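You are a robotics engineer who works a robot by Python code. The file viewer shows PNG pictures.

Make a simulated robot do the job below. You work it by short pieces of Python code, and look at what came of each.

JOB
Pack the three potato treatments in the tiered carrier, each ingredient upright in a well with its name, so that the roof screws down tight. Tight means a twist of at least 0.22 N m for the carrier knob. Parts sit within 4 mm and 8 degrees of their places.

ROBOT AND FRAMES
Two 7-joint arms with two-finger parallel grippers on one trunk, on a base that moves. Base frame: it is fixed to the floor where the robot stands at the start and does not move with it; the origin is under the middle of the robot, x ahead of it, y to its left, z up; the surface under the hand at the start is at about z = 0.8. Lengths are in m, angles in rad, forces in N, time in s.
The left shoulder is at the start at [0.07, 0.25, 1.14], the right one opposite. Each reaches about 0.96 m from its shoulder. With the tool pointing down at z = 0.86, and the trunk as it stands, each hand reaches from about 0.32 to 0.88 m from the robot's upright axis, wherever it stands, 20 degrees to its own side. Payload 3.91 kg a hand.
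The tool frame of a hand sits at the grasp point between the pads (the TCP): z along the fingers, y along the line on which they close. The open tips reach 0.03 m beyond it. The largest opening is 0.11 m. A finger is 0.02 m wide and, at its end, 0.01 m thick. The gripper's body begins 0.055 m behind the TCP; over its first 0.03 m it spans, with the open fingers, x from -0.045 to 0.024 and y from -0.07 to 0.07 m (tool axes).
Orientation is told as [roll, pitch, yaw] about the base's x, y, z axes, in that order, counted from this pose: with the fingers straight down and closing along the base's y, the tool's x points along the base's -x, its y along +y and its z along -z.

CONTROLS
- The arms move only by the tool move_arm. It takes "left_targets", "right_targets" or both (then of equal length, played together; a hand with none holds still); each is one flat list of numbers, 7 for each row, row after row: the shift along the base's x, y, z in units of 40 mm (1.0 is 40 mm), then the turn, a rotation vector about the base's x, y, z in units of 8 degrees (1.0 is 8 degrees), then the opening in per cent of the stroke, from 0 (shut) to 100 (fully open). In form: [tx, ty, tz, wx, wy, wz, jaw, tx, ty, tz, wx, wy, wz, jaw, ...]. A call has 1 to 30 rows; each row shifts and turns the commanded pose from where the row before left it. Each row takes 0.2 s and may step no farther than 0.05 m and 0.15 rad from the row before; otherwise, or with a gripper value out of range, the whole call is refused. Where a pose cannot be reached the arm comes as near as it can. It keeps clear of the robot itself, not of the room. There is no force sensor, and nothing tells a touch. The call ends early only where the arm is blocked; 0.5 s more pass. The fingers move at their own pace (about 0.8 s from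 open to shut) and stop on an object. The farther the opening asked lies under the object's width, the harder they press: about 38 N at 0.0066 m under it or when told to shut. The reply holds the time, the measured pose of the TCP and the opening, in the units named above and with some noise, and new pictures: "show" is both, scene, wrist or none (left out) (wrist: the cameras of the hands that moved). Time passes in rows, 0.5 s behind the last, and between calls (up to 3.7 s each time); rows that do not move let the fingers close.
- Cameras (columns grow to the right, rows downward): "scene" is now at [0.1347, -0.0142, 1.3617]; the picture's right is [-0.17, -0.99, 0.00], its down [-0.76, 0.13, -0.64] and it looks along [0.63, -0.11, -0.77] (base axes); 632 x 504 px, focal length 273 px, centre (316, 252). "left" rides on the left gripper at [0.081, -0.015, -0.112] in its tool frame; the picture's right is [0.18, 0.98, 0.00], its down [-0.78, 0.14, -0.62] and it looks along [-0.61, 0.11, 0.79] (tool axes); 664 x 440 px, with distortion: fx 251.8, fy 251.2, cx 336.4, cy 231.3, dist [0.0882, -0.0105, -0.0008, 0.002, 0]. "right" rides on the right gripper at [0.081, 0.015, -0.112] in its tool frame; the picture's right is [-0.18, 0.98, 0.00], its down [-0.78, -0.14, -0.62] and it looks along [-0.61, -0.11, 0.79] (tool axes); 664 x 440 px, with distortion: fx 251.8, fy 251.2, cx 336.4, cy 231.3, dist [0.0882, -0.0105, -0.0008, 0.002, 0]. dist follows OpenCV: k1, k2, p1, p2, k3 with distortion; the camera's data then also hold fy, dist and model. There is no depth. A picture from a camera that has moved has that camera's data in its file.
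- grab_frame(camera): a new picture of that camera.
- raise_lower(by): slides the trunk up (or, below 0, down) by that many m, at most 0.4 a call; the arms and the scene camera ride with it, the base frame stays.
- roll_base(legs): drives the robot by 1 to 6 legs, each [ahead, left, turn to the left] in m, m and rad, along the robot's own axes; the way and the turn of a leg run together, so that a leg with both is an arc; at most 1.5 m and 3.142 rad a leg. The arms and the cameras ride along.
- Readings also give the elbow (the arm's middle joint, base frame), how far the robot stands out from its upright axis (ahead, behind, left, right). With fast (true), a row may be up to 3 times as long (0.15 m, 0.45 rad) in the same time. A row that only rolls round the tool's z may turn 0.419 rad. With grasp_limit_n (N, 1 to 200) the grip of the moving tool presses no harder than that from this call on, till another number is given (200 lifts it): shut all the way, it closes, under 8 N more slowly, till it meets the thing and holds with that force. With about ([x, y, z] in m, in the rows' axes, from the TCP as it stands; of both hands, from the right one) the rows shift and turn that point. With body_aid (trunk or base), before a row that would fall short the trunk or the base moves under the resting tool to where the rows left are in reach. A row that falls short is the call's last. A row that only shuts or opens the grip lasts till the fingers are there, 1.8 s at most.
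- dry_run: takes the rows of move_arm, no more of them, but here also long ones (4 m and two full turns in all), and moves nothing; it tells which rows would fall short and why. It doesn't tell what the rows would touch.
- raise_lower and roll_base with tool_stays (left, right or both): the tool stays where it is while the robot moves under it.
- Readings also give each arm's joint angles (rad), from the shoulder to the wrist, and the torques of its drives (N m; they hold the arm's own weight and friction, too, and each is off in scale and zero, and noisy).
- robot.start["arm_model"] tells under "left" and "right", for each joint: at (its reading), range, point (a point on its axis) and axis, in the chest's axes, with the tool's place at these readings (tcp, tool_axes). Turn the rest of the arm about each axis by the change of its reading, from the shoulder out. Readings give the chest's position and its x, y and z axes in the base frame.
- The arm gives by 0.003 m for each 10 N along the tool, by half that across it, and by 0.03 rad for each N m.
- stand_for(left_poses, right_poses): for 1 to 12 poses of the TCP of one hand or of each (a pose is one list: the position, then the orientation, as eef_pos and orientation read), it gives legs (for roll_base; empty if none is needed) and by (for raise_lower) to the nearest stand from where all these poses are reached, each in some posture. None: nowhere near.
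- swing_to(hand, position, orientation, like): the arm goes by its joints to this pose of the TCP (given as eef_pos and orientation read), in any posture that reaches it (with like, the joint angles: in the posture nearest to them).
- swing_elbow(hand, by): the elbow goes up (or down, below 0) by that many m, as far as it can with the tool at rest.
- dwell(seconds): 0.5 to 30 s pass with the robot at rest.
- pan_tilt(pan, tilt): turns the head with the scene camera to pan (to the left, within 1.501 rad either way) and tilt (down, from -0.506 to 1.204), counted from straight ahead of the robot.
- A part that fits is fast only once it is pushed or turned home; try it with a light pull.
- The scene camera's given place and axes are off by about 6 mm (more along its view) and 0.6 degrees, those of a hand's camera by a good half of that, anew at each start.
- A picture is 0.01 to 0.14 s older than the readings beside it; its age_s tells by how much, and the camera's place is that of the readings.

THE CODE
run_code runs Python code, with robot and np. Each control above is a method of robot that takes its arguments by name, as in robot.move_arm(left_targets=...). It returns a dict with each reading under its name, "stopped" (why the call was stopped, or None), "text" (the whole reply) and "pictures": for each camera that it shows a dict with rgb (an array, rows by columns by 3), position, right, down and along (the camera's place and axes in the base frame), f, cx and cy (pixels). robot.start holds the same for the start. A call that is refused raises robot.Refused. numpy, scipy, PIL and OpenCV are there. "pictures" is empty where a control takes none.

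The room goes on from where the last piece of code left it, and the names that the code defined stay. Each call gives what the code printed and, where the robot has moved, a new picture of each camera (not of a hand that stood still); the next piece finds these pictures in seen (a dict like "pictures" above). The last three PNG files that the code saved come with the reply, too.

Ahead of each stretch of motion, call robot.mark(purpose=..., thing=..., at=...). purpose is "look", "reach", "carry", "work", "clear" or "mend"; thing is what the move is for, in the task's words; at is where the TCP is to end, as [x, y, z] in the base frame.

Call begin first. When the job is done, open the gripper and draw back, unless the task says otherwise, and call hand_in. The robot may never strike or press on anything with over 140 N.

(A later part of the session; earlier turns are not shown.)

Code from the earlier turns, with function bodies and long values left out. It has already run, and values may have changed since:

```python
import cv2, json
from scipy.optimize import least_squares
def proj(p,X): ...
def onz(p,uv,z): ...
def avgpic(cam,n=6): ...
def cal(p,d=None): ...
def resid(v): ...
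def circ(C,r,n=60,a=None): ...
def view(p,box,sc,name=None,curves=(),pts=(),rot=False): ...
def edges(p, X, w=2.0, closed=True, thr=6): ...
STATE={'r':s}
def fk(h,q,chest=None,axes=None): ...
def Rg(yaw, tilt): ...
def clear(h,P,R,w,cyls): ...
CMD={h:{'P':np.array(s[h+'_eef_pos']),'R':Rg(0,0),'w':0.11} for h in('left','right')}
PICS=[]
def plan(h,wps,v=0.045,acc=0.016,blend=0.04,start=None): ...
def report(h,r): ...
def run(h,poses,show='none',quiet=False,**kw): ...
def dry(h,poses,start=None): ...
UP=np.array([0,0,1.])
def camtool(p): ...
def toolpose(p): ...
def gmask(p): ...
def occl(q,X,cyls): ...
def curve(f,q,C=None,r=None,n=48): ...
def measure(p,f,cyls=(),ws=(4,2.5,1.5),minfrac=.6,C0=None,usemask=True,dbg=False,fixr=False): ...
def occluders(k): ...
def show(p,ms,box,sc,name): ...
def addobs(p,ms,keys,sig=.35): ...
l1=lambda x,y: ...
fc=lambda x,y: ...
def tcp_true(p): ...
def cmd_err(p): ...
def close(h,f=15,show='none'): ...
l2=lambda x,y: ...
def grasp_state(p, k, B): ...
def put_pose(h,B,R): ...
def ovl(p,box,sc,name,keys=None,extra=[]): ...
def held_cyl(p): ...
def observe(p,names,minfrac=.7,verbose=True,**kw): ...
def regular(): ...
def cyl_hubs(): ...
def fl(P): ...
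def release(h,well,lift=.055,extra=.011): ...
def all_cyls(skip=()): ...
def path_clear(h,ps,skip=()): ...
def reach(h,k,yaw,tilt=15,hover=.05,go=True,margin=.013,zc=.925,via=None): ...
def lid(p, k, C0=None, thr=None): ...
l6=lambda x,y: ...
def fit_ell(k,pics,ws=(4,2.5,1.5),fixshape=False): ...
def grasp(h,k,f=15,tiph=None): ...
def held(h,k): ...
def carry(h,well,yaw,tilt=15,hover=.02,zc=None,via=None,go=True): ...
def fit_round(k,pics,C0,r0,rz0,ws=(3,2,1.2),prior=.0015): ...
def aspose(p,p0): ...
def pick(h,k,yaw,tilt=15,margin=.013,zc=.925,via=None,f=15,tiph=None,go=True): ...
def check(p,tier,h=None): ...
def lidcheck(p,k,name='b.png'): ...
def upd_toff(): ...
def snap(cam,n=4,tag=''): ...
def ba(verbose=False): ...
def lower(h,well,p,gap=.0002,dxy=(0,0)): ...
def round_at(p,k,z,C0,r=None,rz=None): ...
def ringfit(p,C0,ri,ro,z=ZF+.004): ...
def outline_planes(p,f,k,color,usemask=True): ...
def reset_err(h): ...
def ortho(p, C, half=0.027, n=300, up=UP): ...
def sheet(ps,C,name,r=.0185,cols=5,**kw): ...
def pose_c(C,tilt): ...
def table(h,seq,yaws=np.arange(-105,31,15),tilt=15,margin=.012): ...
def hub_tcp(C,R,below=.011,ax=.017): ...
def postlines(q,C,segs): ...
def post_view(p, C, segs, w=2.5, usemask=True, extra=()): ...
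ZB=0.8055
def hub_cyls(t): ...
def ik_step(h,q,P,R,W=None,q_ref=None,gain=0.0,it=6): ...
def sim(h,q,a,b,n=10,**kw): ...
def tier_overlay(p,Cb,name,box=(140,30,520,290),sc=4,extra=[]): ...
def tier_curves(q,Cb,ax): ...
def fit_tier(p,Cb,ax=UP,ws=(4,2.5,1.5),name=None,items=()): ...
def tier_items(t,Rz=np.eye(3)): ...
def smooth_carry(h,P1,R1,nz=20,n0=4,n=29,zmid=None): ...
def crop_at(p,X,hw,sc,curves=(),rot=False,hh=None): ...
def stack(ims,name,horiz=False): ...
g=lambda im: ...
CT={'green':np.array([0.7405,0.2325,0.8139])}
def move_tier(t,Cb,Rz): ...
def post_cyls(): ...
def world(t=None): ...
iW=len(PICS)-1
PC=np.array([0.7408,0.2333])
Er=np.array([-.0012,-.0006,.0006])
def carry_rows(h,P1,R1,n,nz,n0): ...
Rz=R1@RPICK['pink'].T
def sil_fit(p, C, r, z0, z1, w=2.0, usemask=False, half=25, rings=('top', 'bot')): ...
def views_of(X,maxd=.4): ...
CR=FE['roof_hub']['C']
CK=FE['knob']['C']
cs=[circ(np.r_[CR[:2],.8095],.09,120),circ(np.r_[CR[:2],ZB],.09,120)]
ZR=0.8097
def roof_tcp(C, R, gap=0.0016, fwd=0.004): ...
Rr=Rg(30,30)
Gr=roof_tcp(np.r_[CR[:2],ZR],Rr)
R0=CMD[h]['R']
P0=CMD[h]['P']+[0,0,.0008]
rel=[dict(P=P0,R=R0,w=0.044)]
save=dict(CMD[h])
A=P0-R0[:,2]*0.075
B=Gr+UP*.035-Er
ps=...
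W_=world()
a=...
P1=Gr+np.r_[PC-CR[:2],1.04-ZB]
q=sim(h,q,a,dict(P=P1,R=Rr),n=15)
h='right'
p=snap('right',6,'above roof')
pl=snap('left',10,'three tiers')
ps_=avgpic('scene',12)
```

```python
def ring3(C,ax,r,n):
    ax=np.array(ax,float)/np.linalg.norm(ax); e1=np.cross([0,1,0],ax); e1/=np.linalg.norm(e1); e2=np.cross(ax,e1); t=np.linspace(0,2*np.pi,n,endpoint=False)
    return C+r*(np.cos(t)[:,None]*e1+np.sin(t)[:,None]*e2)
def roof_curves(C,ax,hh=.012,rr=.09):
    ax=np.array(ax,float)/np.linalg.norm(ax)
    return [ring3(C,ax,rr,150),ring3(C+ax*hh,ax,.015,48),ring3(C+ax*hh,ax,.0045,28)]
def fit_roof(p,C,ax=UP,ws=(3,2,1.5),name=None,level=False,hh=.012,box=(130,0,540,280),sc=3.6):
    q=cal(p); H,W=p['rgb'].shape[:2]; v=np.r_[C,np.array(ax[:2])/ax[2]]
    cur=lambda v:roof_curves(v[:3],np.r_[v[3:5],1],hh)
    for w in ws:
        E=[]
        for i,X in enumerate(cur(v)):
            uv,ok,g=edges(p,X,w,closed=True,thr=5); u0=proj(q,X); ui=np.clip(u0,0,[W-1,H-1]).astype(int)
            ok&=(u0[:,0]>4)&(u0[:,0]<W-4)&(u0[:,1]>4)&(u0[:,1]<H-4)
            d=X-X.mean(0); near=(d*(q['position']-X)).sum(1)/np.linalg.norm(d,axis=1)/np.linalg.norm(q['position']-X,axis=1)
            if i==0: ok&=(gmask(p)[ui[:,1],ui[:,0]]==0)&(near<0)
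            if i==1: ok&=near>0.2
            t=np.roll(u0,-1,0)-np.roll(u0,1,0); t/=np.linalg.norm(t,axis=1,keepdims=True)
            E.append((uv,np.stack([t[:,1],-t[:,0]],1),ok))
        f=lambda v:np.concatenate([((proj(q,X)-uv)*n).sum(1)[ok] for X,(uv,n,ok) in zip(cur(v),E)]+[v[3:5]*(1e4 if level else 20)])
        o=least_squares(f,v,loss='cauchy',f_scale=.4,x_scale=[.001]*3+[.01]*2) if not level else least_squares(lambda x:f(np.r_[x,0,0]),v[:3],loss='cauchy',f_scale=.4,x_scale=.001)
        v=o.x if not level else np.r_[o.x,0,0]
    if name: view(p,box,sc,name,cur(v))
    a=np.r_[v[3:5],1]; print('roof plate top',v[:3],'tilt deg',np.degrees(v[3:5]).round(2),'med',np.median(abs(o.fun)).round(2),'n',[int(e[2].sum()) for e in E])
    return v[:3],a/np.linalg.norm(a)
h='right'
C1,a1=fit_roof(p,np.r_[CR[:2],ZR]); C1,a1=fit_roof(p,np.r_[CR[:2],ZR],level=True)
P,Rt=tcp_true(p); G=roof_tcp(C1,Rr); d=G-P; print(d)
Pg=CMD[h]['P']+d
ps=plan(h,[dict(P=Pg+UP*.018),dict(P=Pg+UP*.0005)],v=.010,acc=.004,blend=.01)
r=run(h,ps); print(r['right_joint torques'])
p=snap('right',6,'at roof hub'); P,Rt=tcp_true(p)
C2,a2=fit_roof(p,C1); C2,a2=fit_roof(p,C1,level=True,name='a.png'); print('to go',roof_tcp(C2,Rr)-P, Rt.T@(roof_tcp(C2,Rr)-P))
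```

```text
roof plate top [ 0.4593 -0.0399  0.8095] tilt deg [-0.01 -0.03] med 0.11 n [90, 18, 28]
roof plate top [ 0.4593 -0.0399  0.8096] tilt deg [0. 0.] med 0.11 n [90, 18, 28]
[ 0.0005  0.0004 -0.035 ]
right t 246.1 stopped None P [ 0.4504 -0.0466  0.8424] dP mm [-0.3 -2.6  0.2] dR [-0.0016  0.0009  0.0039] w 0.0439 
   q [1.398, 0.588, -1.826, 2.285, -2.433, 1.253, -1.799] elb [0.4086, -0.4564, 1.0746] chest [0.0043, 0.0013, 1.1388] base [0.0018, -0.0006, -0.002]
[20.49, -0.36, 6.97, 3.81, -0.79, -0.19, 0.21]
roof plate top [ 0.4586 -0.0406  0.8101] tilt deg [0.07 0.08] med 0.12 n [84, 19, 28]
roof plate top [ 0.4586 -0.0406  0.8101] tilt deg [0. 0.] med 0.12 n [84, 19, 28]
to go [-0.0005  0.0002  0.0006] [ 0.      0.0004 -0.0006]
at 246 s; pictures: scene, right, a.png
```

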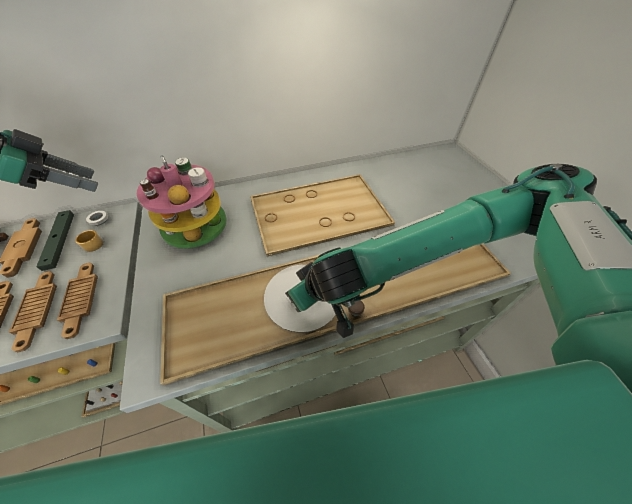

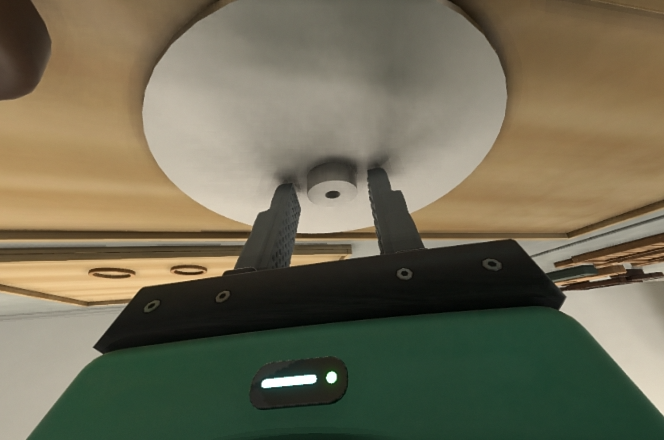

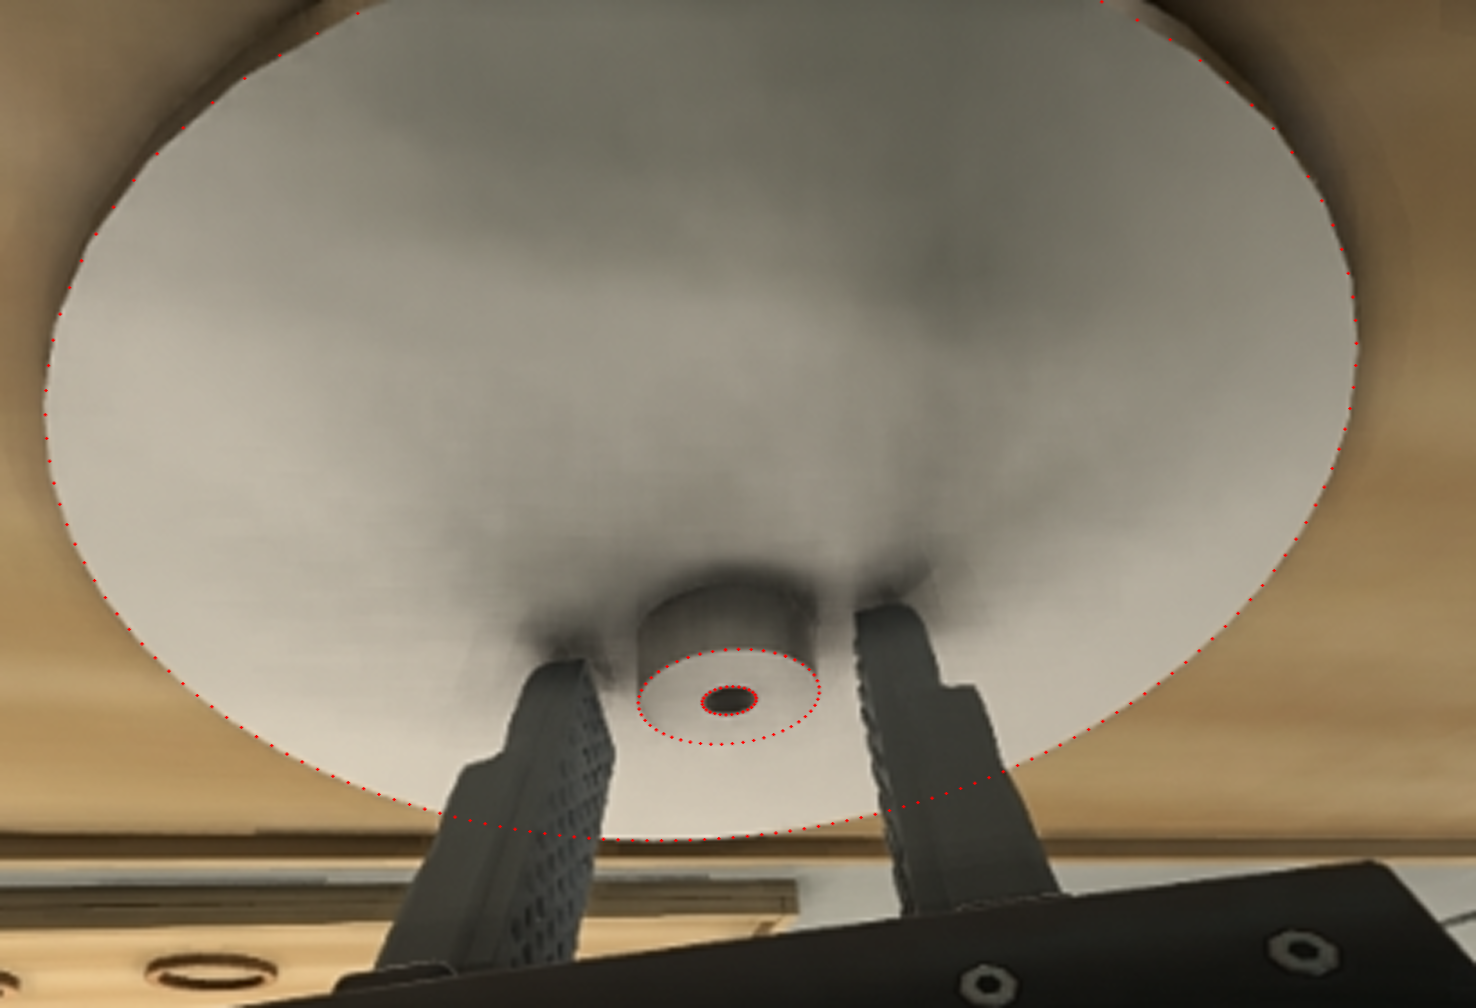

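```python
h='right'
r=run(h,[dict(CMD[h],w=0.0)],grasp_limit_n=30)
p=snap('right',6,'roof gripped'); P,Rt=tcp_true(p)
C2,a2=fit_roof(p,C2,name='a.png'); TH={'b':Rt.T@(C2-P),'ax':Rt.T@a2}; print(TH,cmd_err(p))
Ep=np.array([-.0011,-.0011,.0008])
P1=np.r_[PC+[.0005,0],1.045]-Rr@TH['b']-Ep
ps=smooth_carry(h,P1,Rr,nz=14,n0=2,n=21); X=np.array([CMD[h]['P']]+[x['P'] for x in ps]); print('max step',np.linalg.norm(np.diff(X,axis=0),axis=1).max())
print(np.c_[np.linalg.norm((X+Rr@TH['b'])[:,:2]-PC,axis=1),(X+Rr@TH['b'])[:,2]-.004].round(3).T)
dry(h,ps)
```

```text
right t 247.2 stopped None P [ 0.4504 -0.0467  0.8429] dP mm [-0.3 -2.7  0.7] dR [-0.0028  0.0014  0.0014] w 0.0274 
   q [1.4, 0.588, -1.824, 2.283, -2.428, 1.255, -1.801] elb [0.4069, -0.4576, 1.077] chest [0.0043, 0.0013, 1.1388] base [0.0018, -0.0006, -0.002]
roof plate top [ 0.4585 -0.0409  0.8104] tilt deg [0.1  0.07] med 0.12 n [88, 18, 28]
{'b': array([ 0.0076, -0.0001,  0.0329]), 'ax': array([-0.4985, -0.0017, -0.8669])} (array([-0.0007, -0.0016,  0.0006]), array([-0.0036,  0.0023,  0.0028]))
max step 0.03793620645156632
[[0.392 0.392 0.392 0.389 0.381 0.368 0.35  0.328 0.303 0.274 0.243 0.211 0.179 0.147 0.116 0.087 0.062 0.04  0.022 0.009 0.001 0.002]
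 [0.806 0.809 0.817 0.831 0.85  0.872 0.897 0.923 0.949 0.974 0.996 1.015 1.029 1.037 1.04  1.04  1.04  1.04  1.04  1.04  1.04  1.04 ]]
21 every row is in reach
at 247 s; pictures: scene, right, a.png
```

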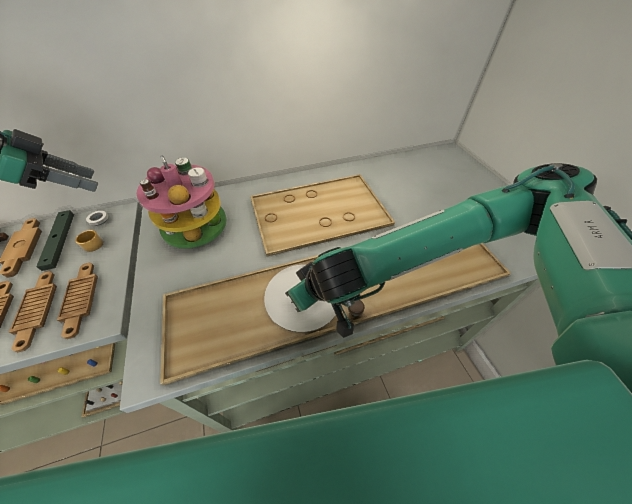

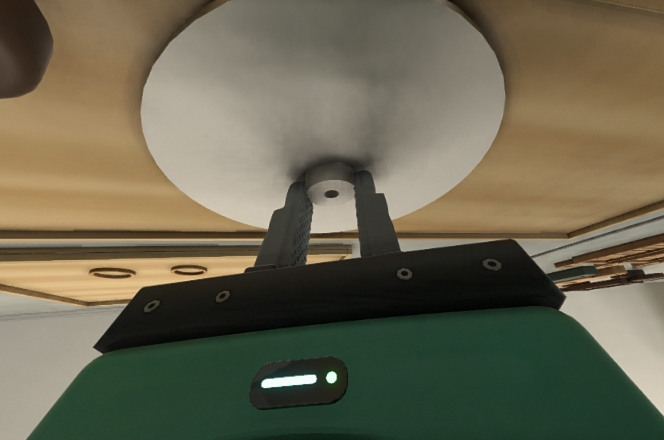

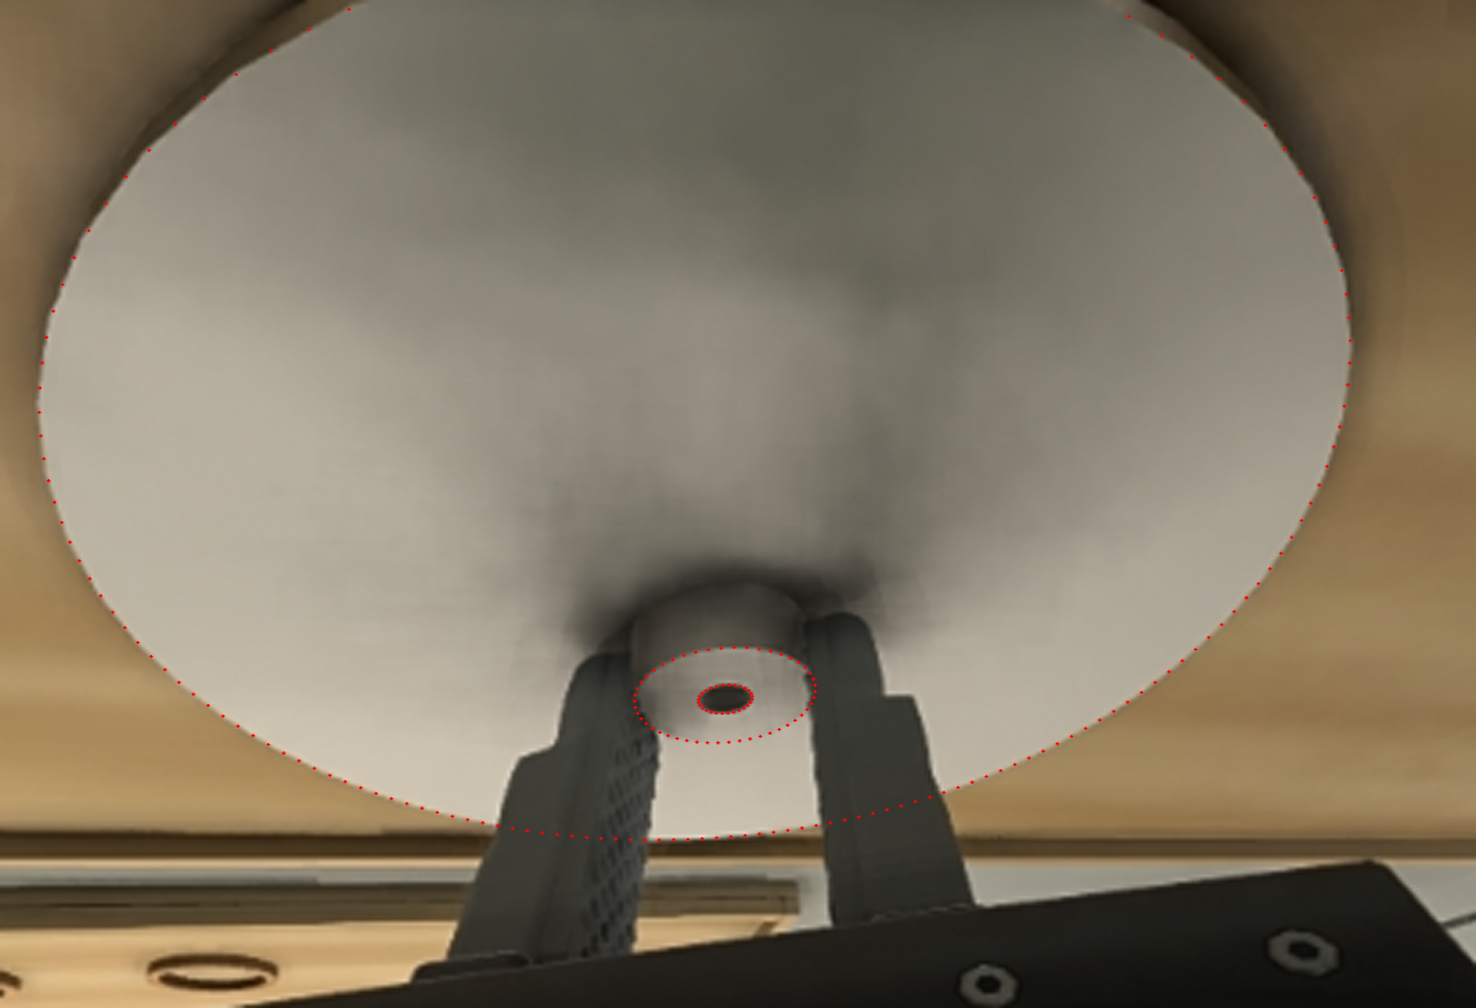

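```python
h='right'
robot.mark(purpose='carry',thing='roof',at=fl(P1-UP*.041))
ps=smooth_carry(h,P1+UP*.010,Rr,nz=14,n0=2,n=21)
for k,p_ in enumerate(ps): p_['P'][2]-=0.012*(1-np.cos(np.pi*np.clip((k+1-16)/5,0,1)))/2
r=run(h,ps); print(r['right_joint torques'])
p=snap('right',6,'roof over stud'); P,Rt=tcp_true(p); print(P+Rt@TH['b'],cmd_err(p))
C2,a2=fit_roof(p,P+Rt@TH['b'],Rt@TH['ax'],name='a.png'); print('in hand',Rt.T@(C2-P),Rt.T@a2)
pl=snap('left',10,'roof over stud side')
print(post_view(pl,PC,[(0.997,1.021,.004),(1.012,1.034,.0036)],usemask=False))
view(pl,(220,160,420,280),7,'b.png',postlines(cal(pl),PC,[(0.999,1.03,.004)])+roof_curves(C2,a2))
ps_=avgpic('scene',12); view(ps_,(90,100,240,260),7,'c.png',roof_curves(C2,a2)[:1]+[circ(CT['pink']+UP*.0138,.09,100)])
```

```text
right t 252.5 stopped None P [0.7332 0.23   1.0743] dP mm [-0.6  0.4 -0.3] dR [-0.0008 -0.0021  0.0044] w 0.0274 
   q [1.717, -0.25, -1.499, 0.801, -1.77, 1.239, -2.578] elb [0.4481, -0.1337, 1.1941] chest [0.0057, 0.0031, 1.1379] base [0.0018, -0.0006, -0.002]
[30.4, 1.22, 6.44, 0.14, -0.55, -0.49, 0.15]
[0.7413 0.2348 1.0427] (array([-0.0011,  0.0004,  0.0005]), array([-0.0003, -0.0014,  0.0034]))
roof plate top [0.7413 0.2348 1.0427] tilt deg [-0.07 -0.09] med 0.11 n [81, 17, 28]
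in hand [ 0.0076 -0.0001  0.033 ] [-0.4994 -0.0017 -0.8664]
(array([0.885 , 0.4656]), np.float64(0.3029274224392971), [(1.009, np.float64(-0.0007600582060002662), np.float64(0.0038458233310498307)), (1.0230000000000001, np.float64(-0.0006798408540919544), np.float64(0.0035226100827873696))])
at 253 s; pictures: scene, right, a.png, b.png, c.png
```

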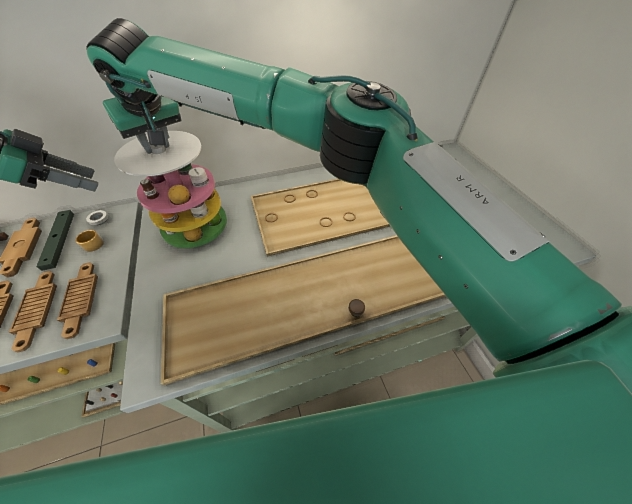

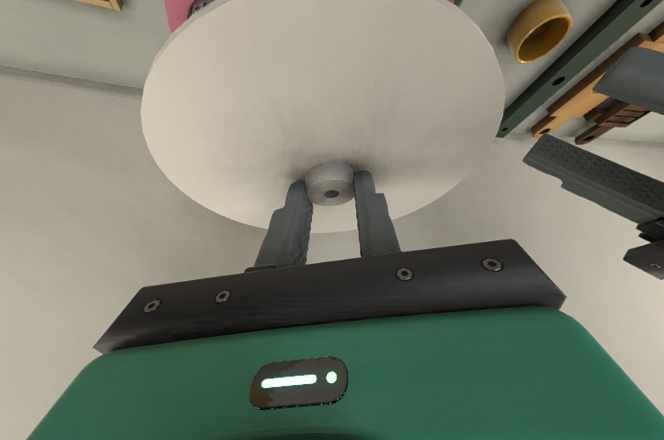

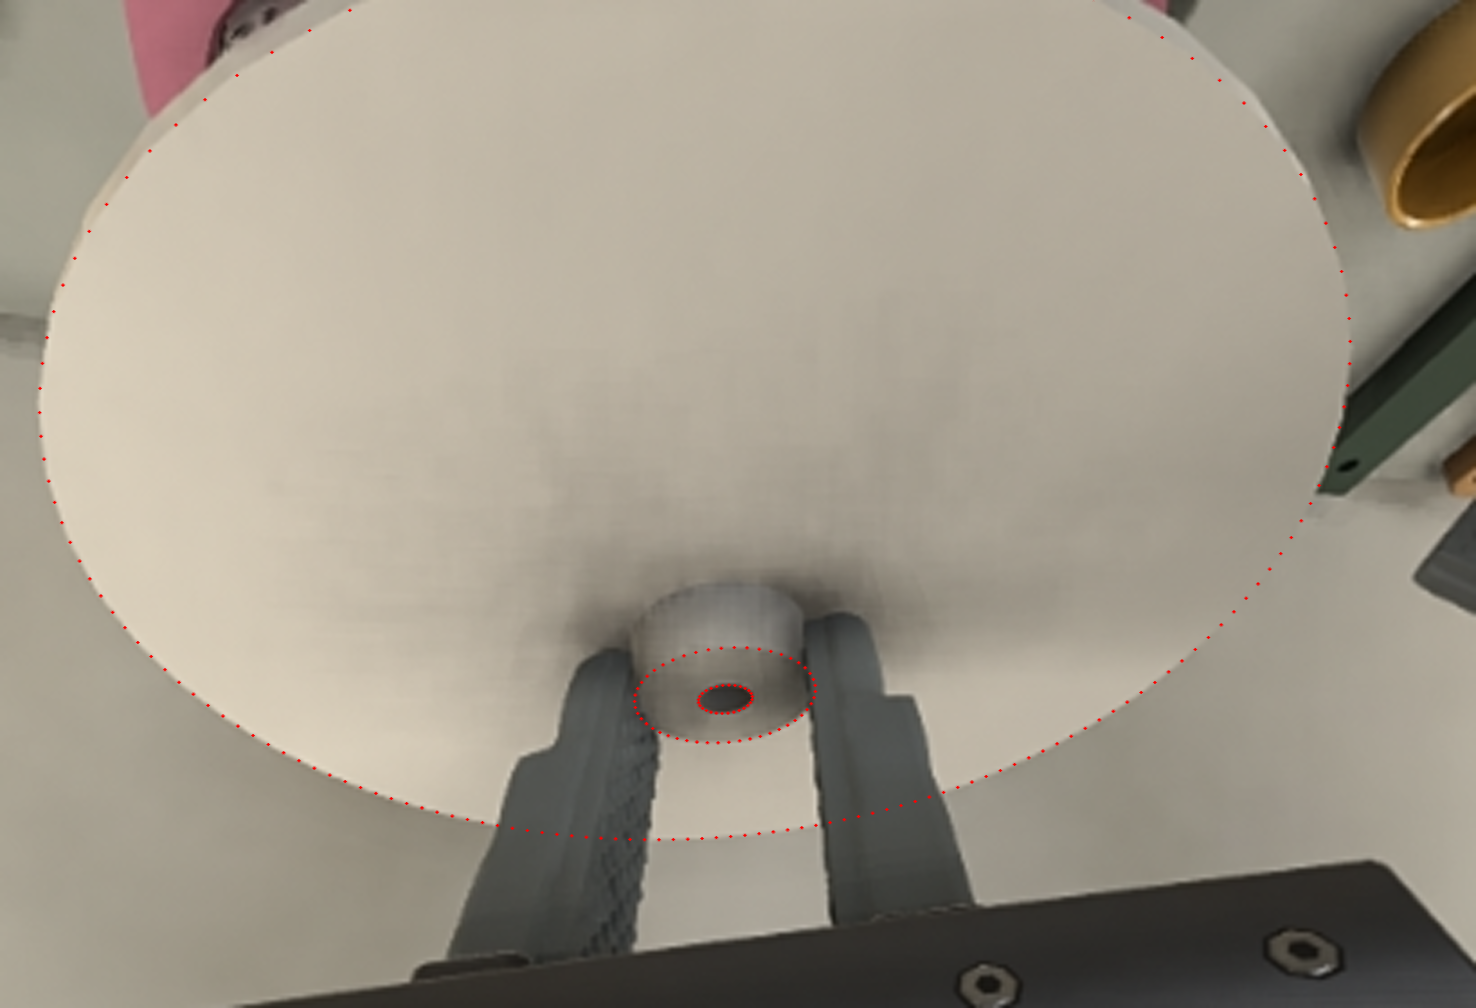

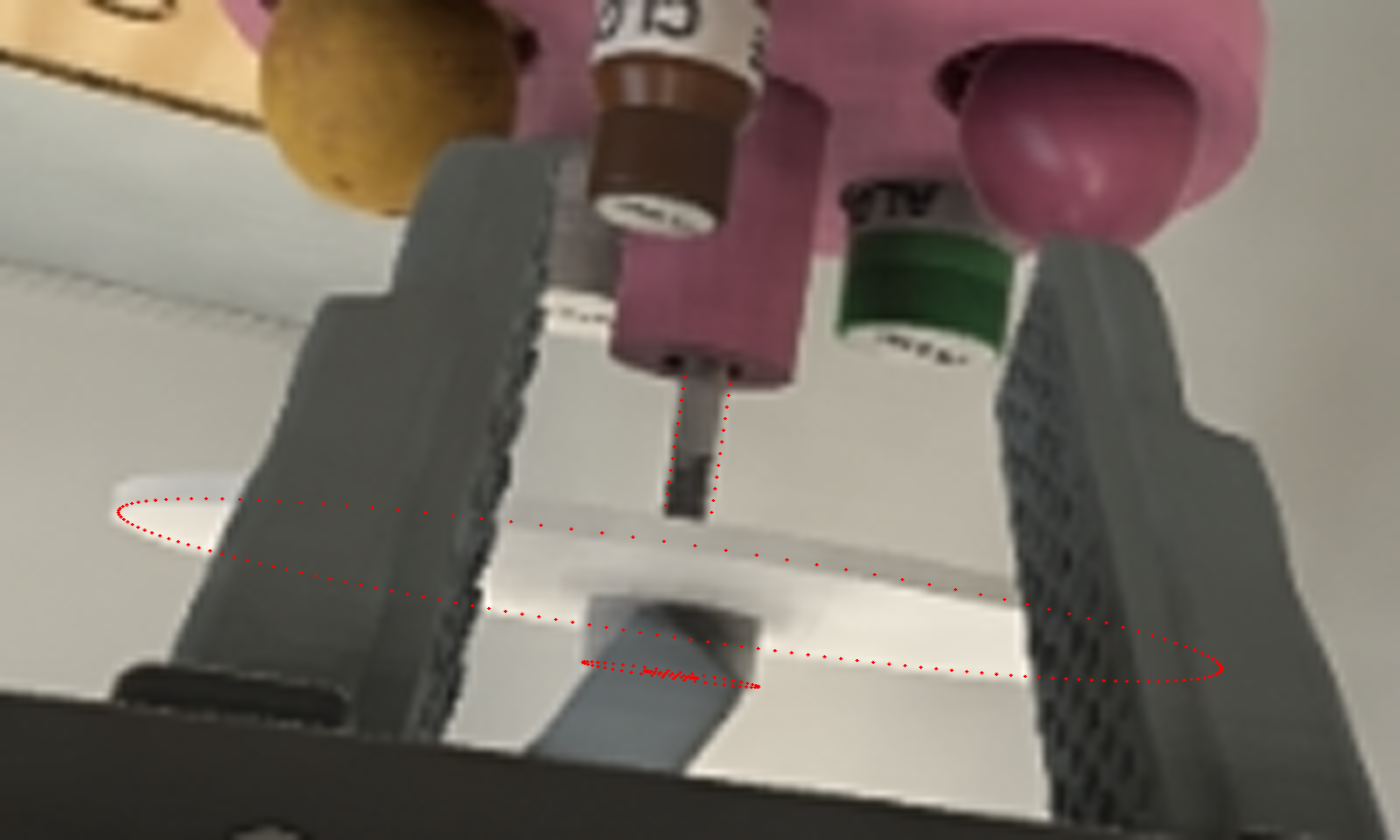

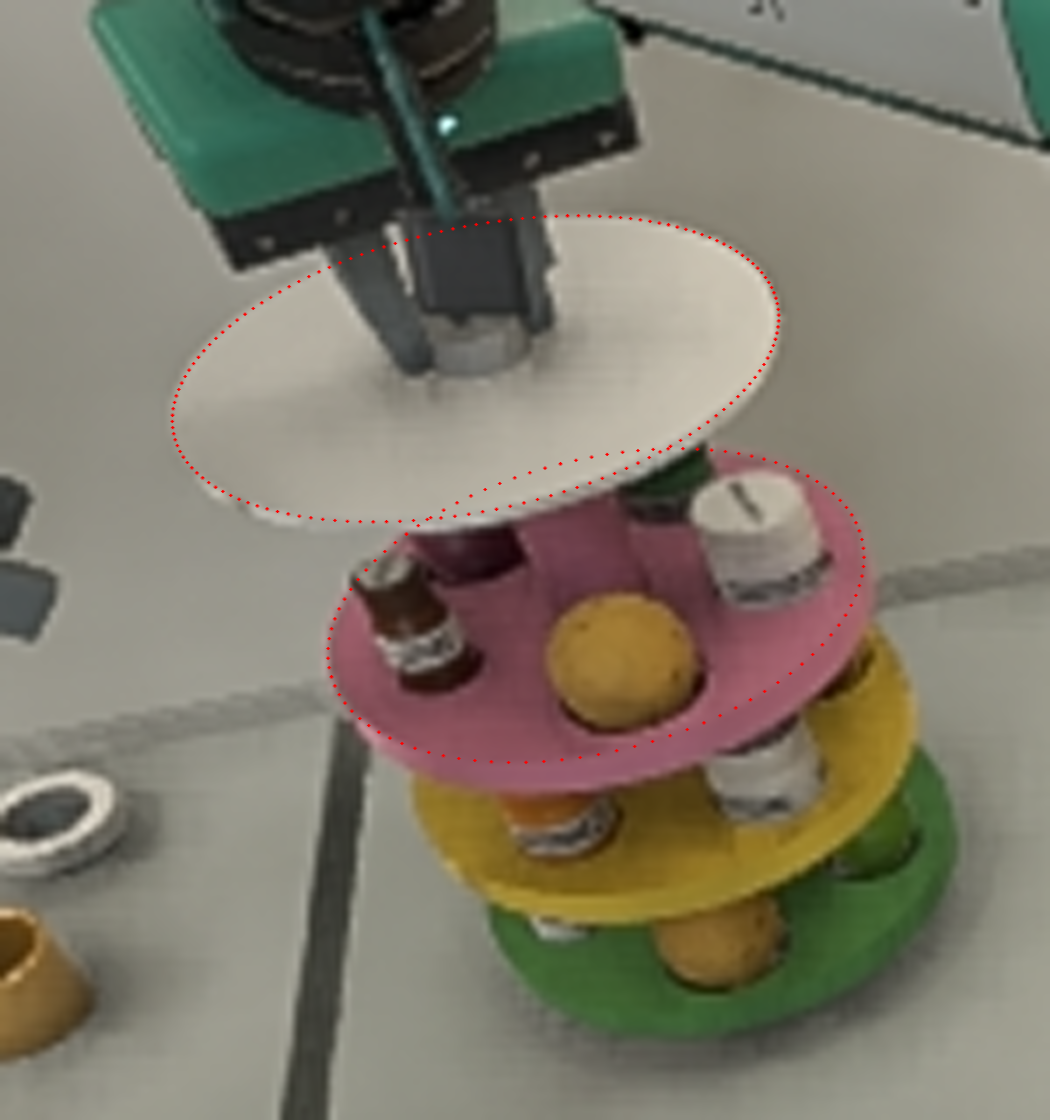

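```python
print('left: roof hub',sil_fit(pl,PC,.015,C2[2]+.002,C2[2]+.010,w=3),'rim',sil_fit(pl,PC,.09,C2[2]-.003,C2[2]-.001,w=3),'pink hub',sil_fit(pl,PC,.0165,.99,.998,w=3))
def rim_off(p,C,z,mask_fn,w=3,r=.09):
    # lateral offset of a rim circle, from the parts of it seen near both sides
    q=cal(p); H,W=p['rgb'].shape[:2]; X=circ(np.r_[C[:2],z],r,720); u0=proj(q,X); uv,ok,g=edges(p,X,w,closed=True,thr=6)
    ok&=(u0[:,1]>3)&mask_fn(u0); d=np.r_[C[:2],0]-q['position']; d[2]=0; dh=d/np.linalg.norm(d); n=np.array([-dh[1],dh[0],0])
    Y=np.array([onz(q,u,z)[0] if np.ndim(onz(q,u,z))>1 else onz(q,u,z) for u in uv[ok]]); rad=np.linalg.norm(Y[:,:2]-C[:2],axis=1)-r; e=(X[ok,:2]-C[:2])/r
    out=[]
    for sg in(-1,1):
        m=(e@n[:2])*sg>0
        out.append((int(m.sum()),(np.median(rad[m])*1000).round(2),(e[m].mean(0)@n[:2]).round(2),(e[m].mean(0)@dh[:2]).round(2)) if m.any() else None)
    return n[:2].round(3),out
q=cal(p); ru=proj(q,ring3(C2-UP*.004,UP,.092,200)).astype(np.float32)
outside=lambda u:np.array([cv2.pointPolygonTest(ru,(float(a),float(b)),False)<0 for a,b in u])
print('right: pink rim',rim_off(p,PC,CT['pink'][2]+.0138,outside),'yellow',rim_off(p,PC,CT['yellow'][2]+.0138,outside))
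stack([view(p,(140,0,220,60),10,None,[circ(np.r_[PC,CT['pink'][2]+.0138],.09,300),circ(np.r_[PC,CT['pink'][2]],.09,300)]),view(p,(410,0,490,60),10,None,[circ(np.r_[PC,CT['pink'][2]+.0138],.09,300),circ(np.r_[PC,CT['pink'][2]],.09,300)])],'a.png',True)
print('scene roof',sil_fit(ps_,PC,.09,C2[2]-.003,C2[2]-.001),'pink',sil_fit(ps_,PC,.09,.940,.948))
print('own',(C2[:2]-PC)*1000)
```

```text
left: roof hub (array([0.885, 0.466]), array([0.44, 0.15])) rim (array([0.885, 0.466]), array([-0.25, -2.67])) pink hub (array([0.885, 0.466]), array([-1.36, -1.54]))
Traceback (most recent call last):
  File "code118", line 14, in <module>
    print('right: pink rim',rim_off(p,PC,CT['pink'][2]+.0138,outside),'yellow',rim_off(p,PC,CT['yellow'][2]+.0138,outside))
                                                                               ~~~~~~~^^^^^^^^^^^^^^^^^^^^^^^^^^^^^^^^^^^^
  File "code118", line 6, in rim_off
    Y=np.array([onz(q,u,z)[0] if np.ndim(onz(q,u,z))>1 else onz(q,u,z) for u in uv[ok]]); rad=np.linalg.norm(Y[:,:2]-C[:2],axis=1)-r; e=(X[ok,:2]-C[:2])/r
                                                                                                             ~^^^^^^
IndexError: too many indices for array: array is 1-dimensional, but 2 were indexed
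at 253 s; pictures: none, as the robot has not moved
```

```python
print('right: pink rim',rim_off(p,PC,CT['pink'][2]+.0138,outside))
stack([view(p,(140,0,220,60),10,None,[circ(np.r_[PC,CT['pink'][2]+.0138],.09,300),circ(np.r_[PC,CT['pink'][2]],.09,300)]),view(p,(410,0,490,60),10,None,[circ(np.r_[PC,CT['pink'][2]+.0138],.09,300),circ(np.r_[PC,CT['pink'][2]],.09,300)])],'a.png',True)
print('scene roof',sil_fit(ps_,PC,.09,C2[2]-.003,C2[2]-.001),'pink',sil_fit(ps_,PC,.09,.940,.948))
print('own',(C2[:2]-PC)*1000)
```

```text
right: pink rim (array([-0.38 ,  0.925]), [(13, np.float64(0.62), np.float64(-0.91), np.float64(-0.4)), None])
scene roof (array([-0.371,  0.929]), array([1.97, 1.45])) pink (array([-0.371,  0.929]), array([1.26, 0.82]))
own [0.5223 1.4967]
at 253 s; pictures: a.png
```

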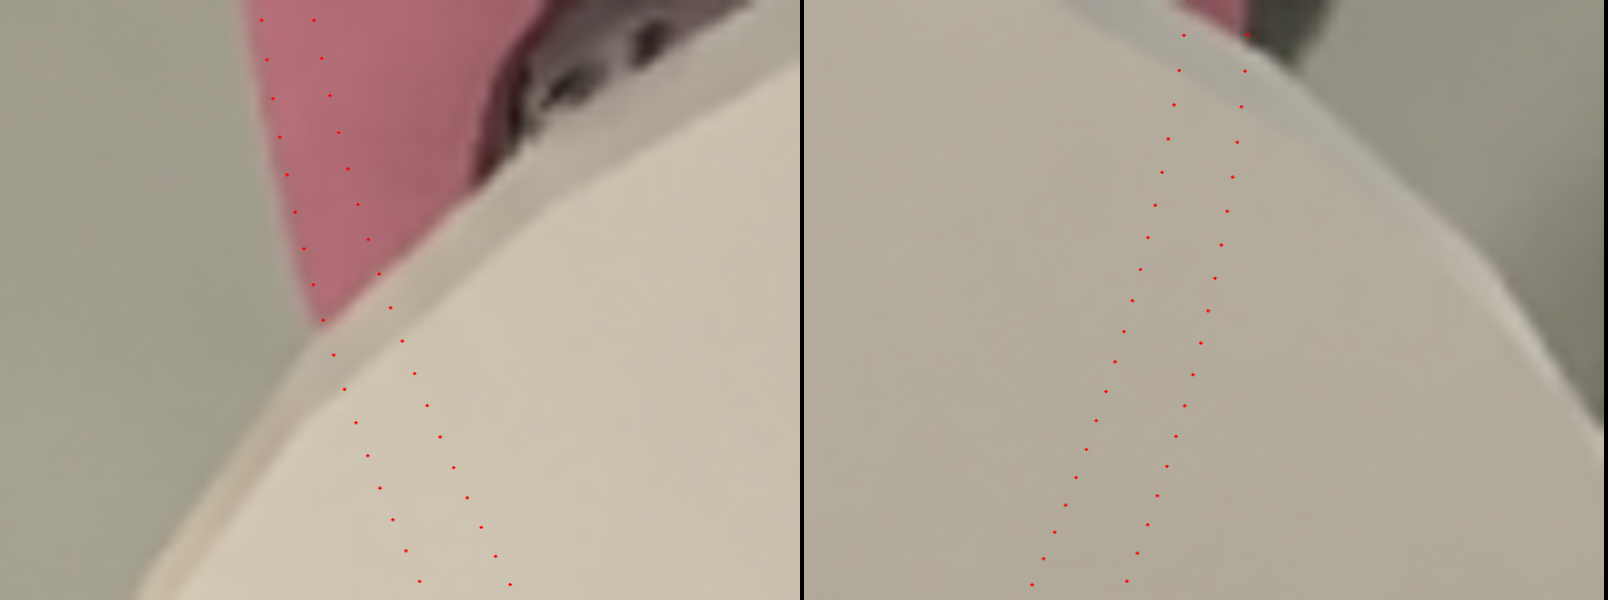

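```python
h='right'
P0=CMD[h]['P'].copy(); P1=P0+[-.0003,-.0012,-.006]
ps=plan(h,[dict(P=P1)],v=.003,acc=.003); r=run(h,ps); print(r['right_joint torques'])
def roof_state(tag,name=None):
    p=snap('right',6,tag); P,Rt=tcp_true(p)
    C2,a2=fit_roof(p,P+Rt@TH['b'],Rt@TH['ax']); print('in hand',Rt.T@(C2-P),Rt.T@a2,'own',(C2[:2]-PC)*1000,'cmd err',cmd_err(p)[0])
    q=cal(p); ru=proj(q,ring3(C2-UP*.004,UP,.092,200)).astype(np.float32)
    outside=lambda u:np.array([cv2.pointPolygonTest(ru,(float(a),float(b)),False)<0 for a,b in u])
    try: print('right: pink rim',rim_off(p,PC,CT['pink'][2]+.0138,outside),'roof along n',((C2[:2]-PC)@[-.38,.925])*1000)
    except Exception as e: print('no pink rim')
    pl=snap('left',10,tag+' side')
    print('left: stud',post_view(pl,PC,[(0.997,1.021,.004)],usemask=False)[2],'roof hub',sil_fit(pl,PC,.015,C2[2]+.002,C2[2]+.010,w=3)[1],'rim',sil_fit(pl,PC,.09,C2[2]-.003,C2[2]-.001,w=3)[1])
    if name: view(pl,(220,160,420,280),7,name,postlines(cal(pl),PC,[(0.999,1.03,.004)])+roof_curves(C2,a2))
    return p,pl,C2,a2
p,pl,C2,a2=roof_state('roof at tip','b.png')
```

```text
right t 253.3 stopped None P [0.7318 0.2266 1.0702] dP mm [-1.7 -1.8  1.6] dR [ 0.0002 -0.0038  0.0024] w 0.0274 
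   q [1.71, -0.239, -1.504, 0.822, -1.775, 1.234, -2.567] elb [0.4487, -0.1386, 1.1936] chest [0.0057, 0.003, 1.1379] base [0.0018, -0.0006, -0.002]
[29.77, 0.75, 6.67, 0.21, -0.51, -0.6, 0.13]
roof plate top [0.7407 0.2318 1.038 ] tilt deg [-0.19 -0.05] med 0.12 n [81, 16, 28]
in hand [ 0.0076 -0.0001  0.033 ] [-0.4993 -0.0017 -0.8664] own [-0.1379 -1.5129] cmd err [-0.0015 -0.0014  0.0018]
right: pink rim (array([-0.397,  0.918]), [(1, np.float64(1.4), np.float64(-0.89), np.float64(-0.45)), None]) roof along n -1.347015467570469
left: stud [(1.009, np.float64(-0.0007233471408784682), np.float64(0.0038075191193969542))] roof hub [-1.18 -1.95] rim [-1.4  -3.17]
at 253 s; pictures: scene, right, b.png
```

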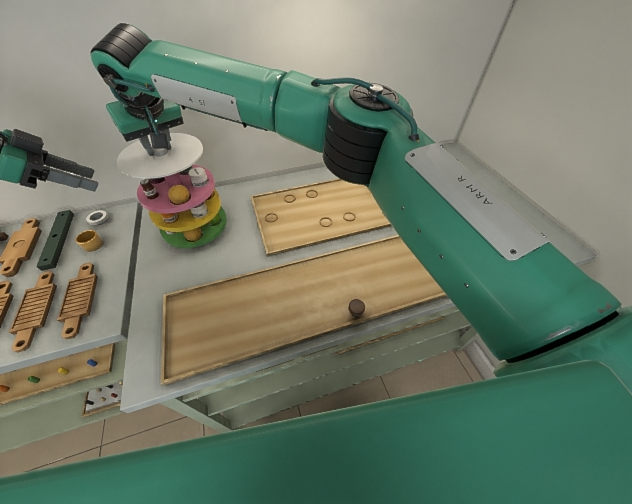

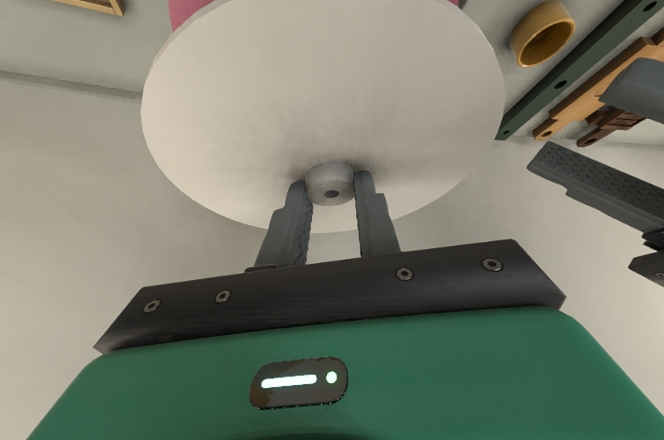

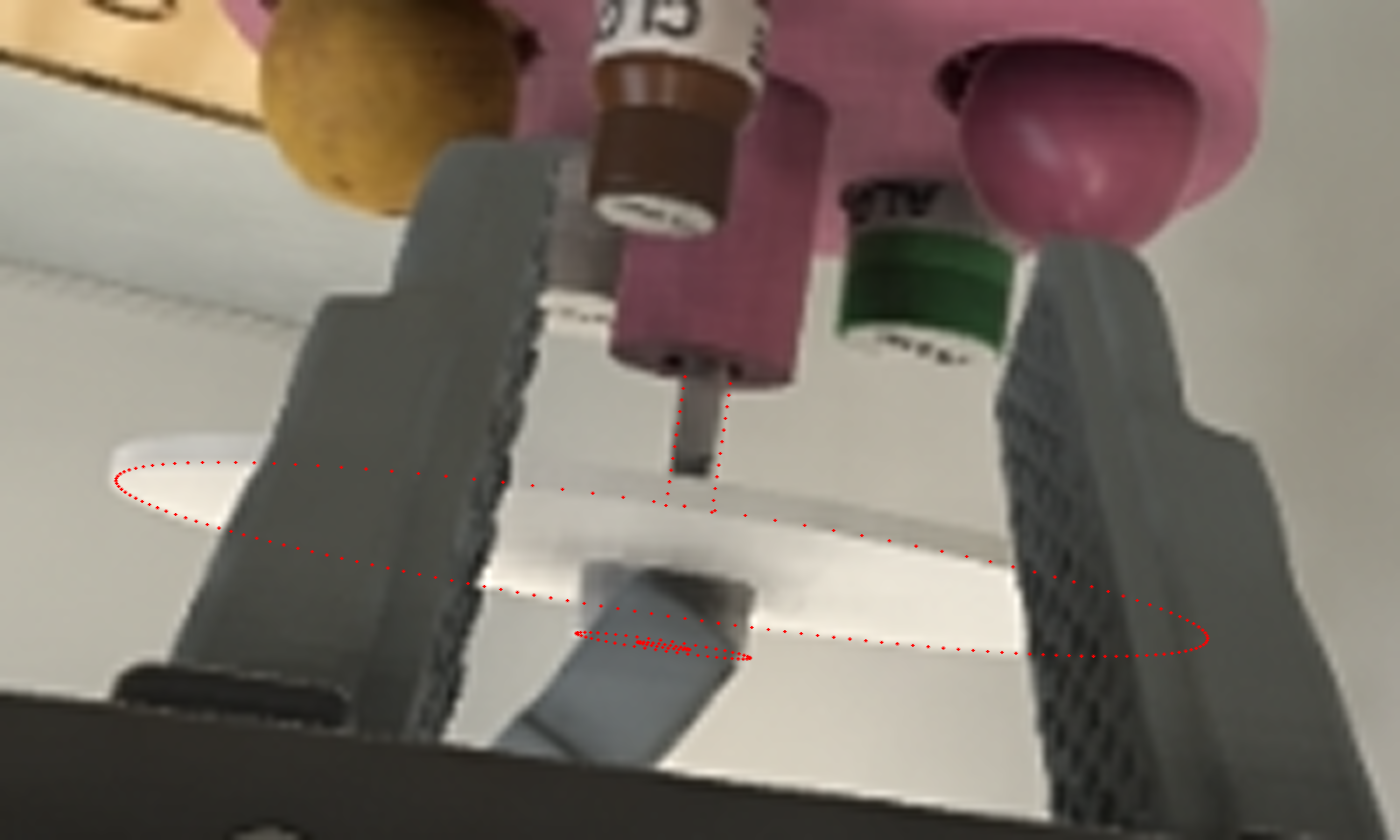

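```python
def pink_edges(p,rows_=(1,2,3)):
    q=cal(p); im=p['rgb'].astype(float); red=im[...,0]-im[...,1]; out=[]
    for y in rows_:
        xs=np.where(red[y]>35)[0]; xs=xs[(xs>140)&(xs<480)]
        res=[]
        for x0,sg in((xs[0],-1),(xs[-1],1)):
            inside=np.median(red[y,x0-sg*3:x0-sg*3+1]); outv=red[y,x0+sg*4]; xx=np.arange(x0-3,x0+4); fr=np.clip((red[y,xx]-outv)/(inside-outv),0,1).sum()
            xe=(x0+4-fr) if sg<0 else (x0-3+fr)
            Y=np.ravel(onz(q,np.array([xe,y+.5]),CT['pink'][2]+.0138)); res.append((np.linalg.norm(Y[:2]-PC)-.09)*1000)
        out.append(res)
    return np.array(out).round(2)
iA=[i for i,x in enumerate(PICS) if x.get('tag')=='roof over stud'][0]
print(pink_edges(PICS[iA]),pink_edges(p))
ps_=avgpic('scene',16); print('scene roof',sil_fit(ps_,PC,.09,C2[2]-.003,C2[2]-.001),'pink',sil_fit(ps_,PC,.09,.940,.948))
stack([view(p,(140,0,220,60),10,None,[circ(np.r_[PC,CT['pink'][2]+.0138],.09,300)]),view(p,(410,0,490,60),10,None,[circ(np.r_[PC,CT['pink'][2]+.0138],.09,300)])],'a.png',True)
```

```text
[[  0.75   0.2 ]
 [  0.76   0.42]
 [  0.75 -12.75]] [[ 1.45 -0.82]
 [ 1.43 -0.75]
 [ 1.44 -0.64]]
scene roof (array([-0.371,  0.929]), array([0., 0.])) pink (array([-0.371,  0.929]), array([1.26, 0.82]))
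at 253 s; pictures: a.png
```

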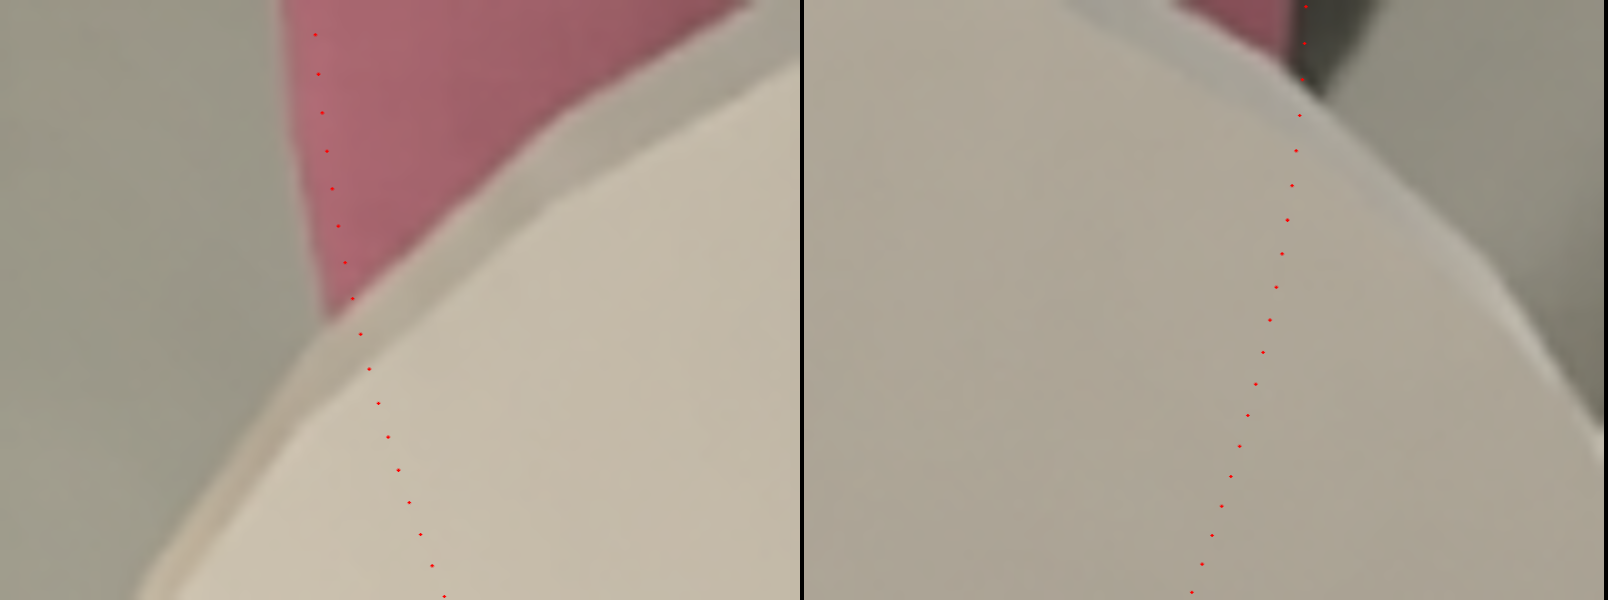

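```python
h='right'
P0=CMD[h]['P'].copy()
ps=[dict(CMD[h],P=P0+d) for d in np.array([[.0003,.0006,-.001],[.0003,.0007,-.0022],[.0003,.0007,-.0034],[.0003,.0007,-.0046],[.0003,.0007,-.0058],[.0003,.0007,-.0068]])]
r=run(h,ps); print(r['right_joint torques'])
p,pl,C2,a2=roof_state('roof entering','b.png'); print(pink_edges(p))
```

```text
right t 255.0 stopped None P [0.7329 0.2275 1.0616] dP mm [-0.9 -1.6 -0.2] dR [ 0.0002 -0.0038  0.0024] w 0.0274 
   q [1.7, -0.239, -1.511, 0.824, -1.78, 1.225, -2.564] elb [0.4496, -0.1381, 1.1909] chest [0.0057, 0.0031, 1.1379] base [0.0018, -0.0006, -0.002]
[29.75, 1.03, 6.54, 0.84, -0.62, -0.68, 0.15]
roof plate top [0.7415 0.2327 1.0294] tilt deg [-0.2  -0.04] med 0.12 n [82, 16, 28]
in hand [ 0.0076 -0.0001  0.0329] [-0.4995 -0.0017 -0.8663] own [ 0.7377 -0.5631] cmd err [-0.001  -0.0012 -0.    ]
right: pink rim (array([-0.393,  0.92 ]), [(13, np.float64(1.19), np.float64(-0.87), np.float64(-0.49)), None]) roof along n -0.8011948204204352
left: stud [(1.009, np.float64(-0.0007622946611527178), np.float64(0.0036937530051240315))] roof hub [-0.74 -1.21] rim [-1.02   nan]
[[ 1.17 -1.31]
 [ 1.18 -1.31]
 [ 1.18 -1.35]]
at 255 s; pictures: scene, right, b.png
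```

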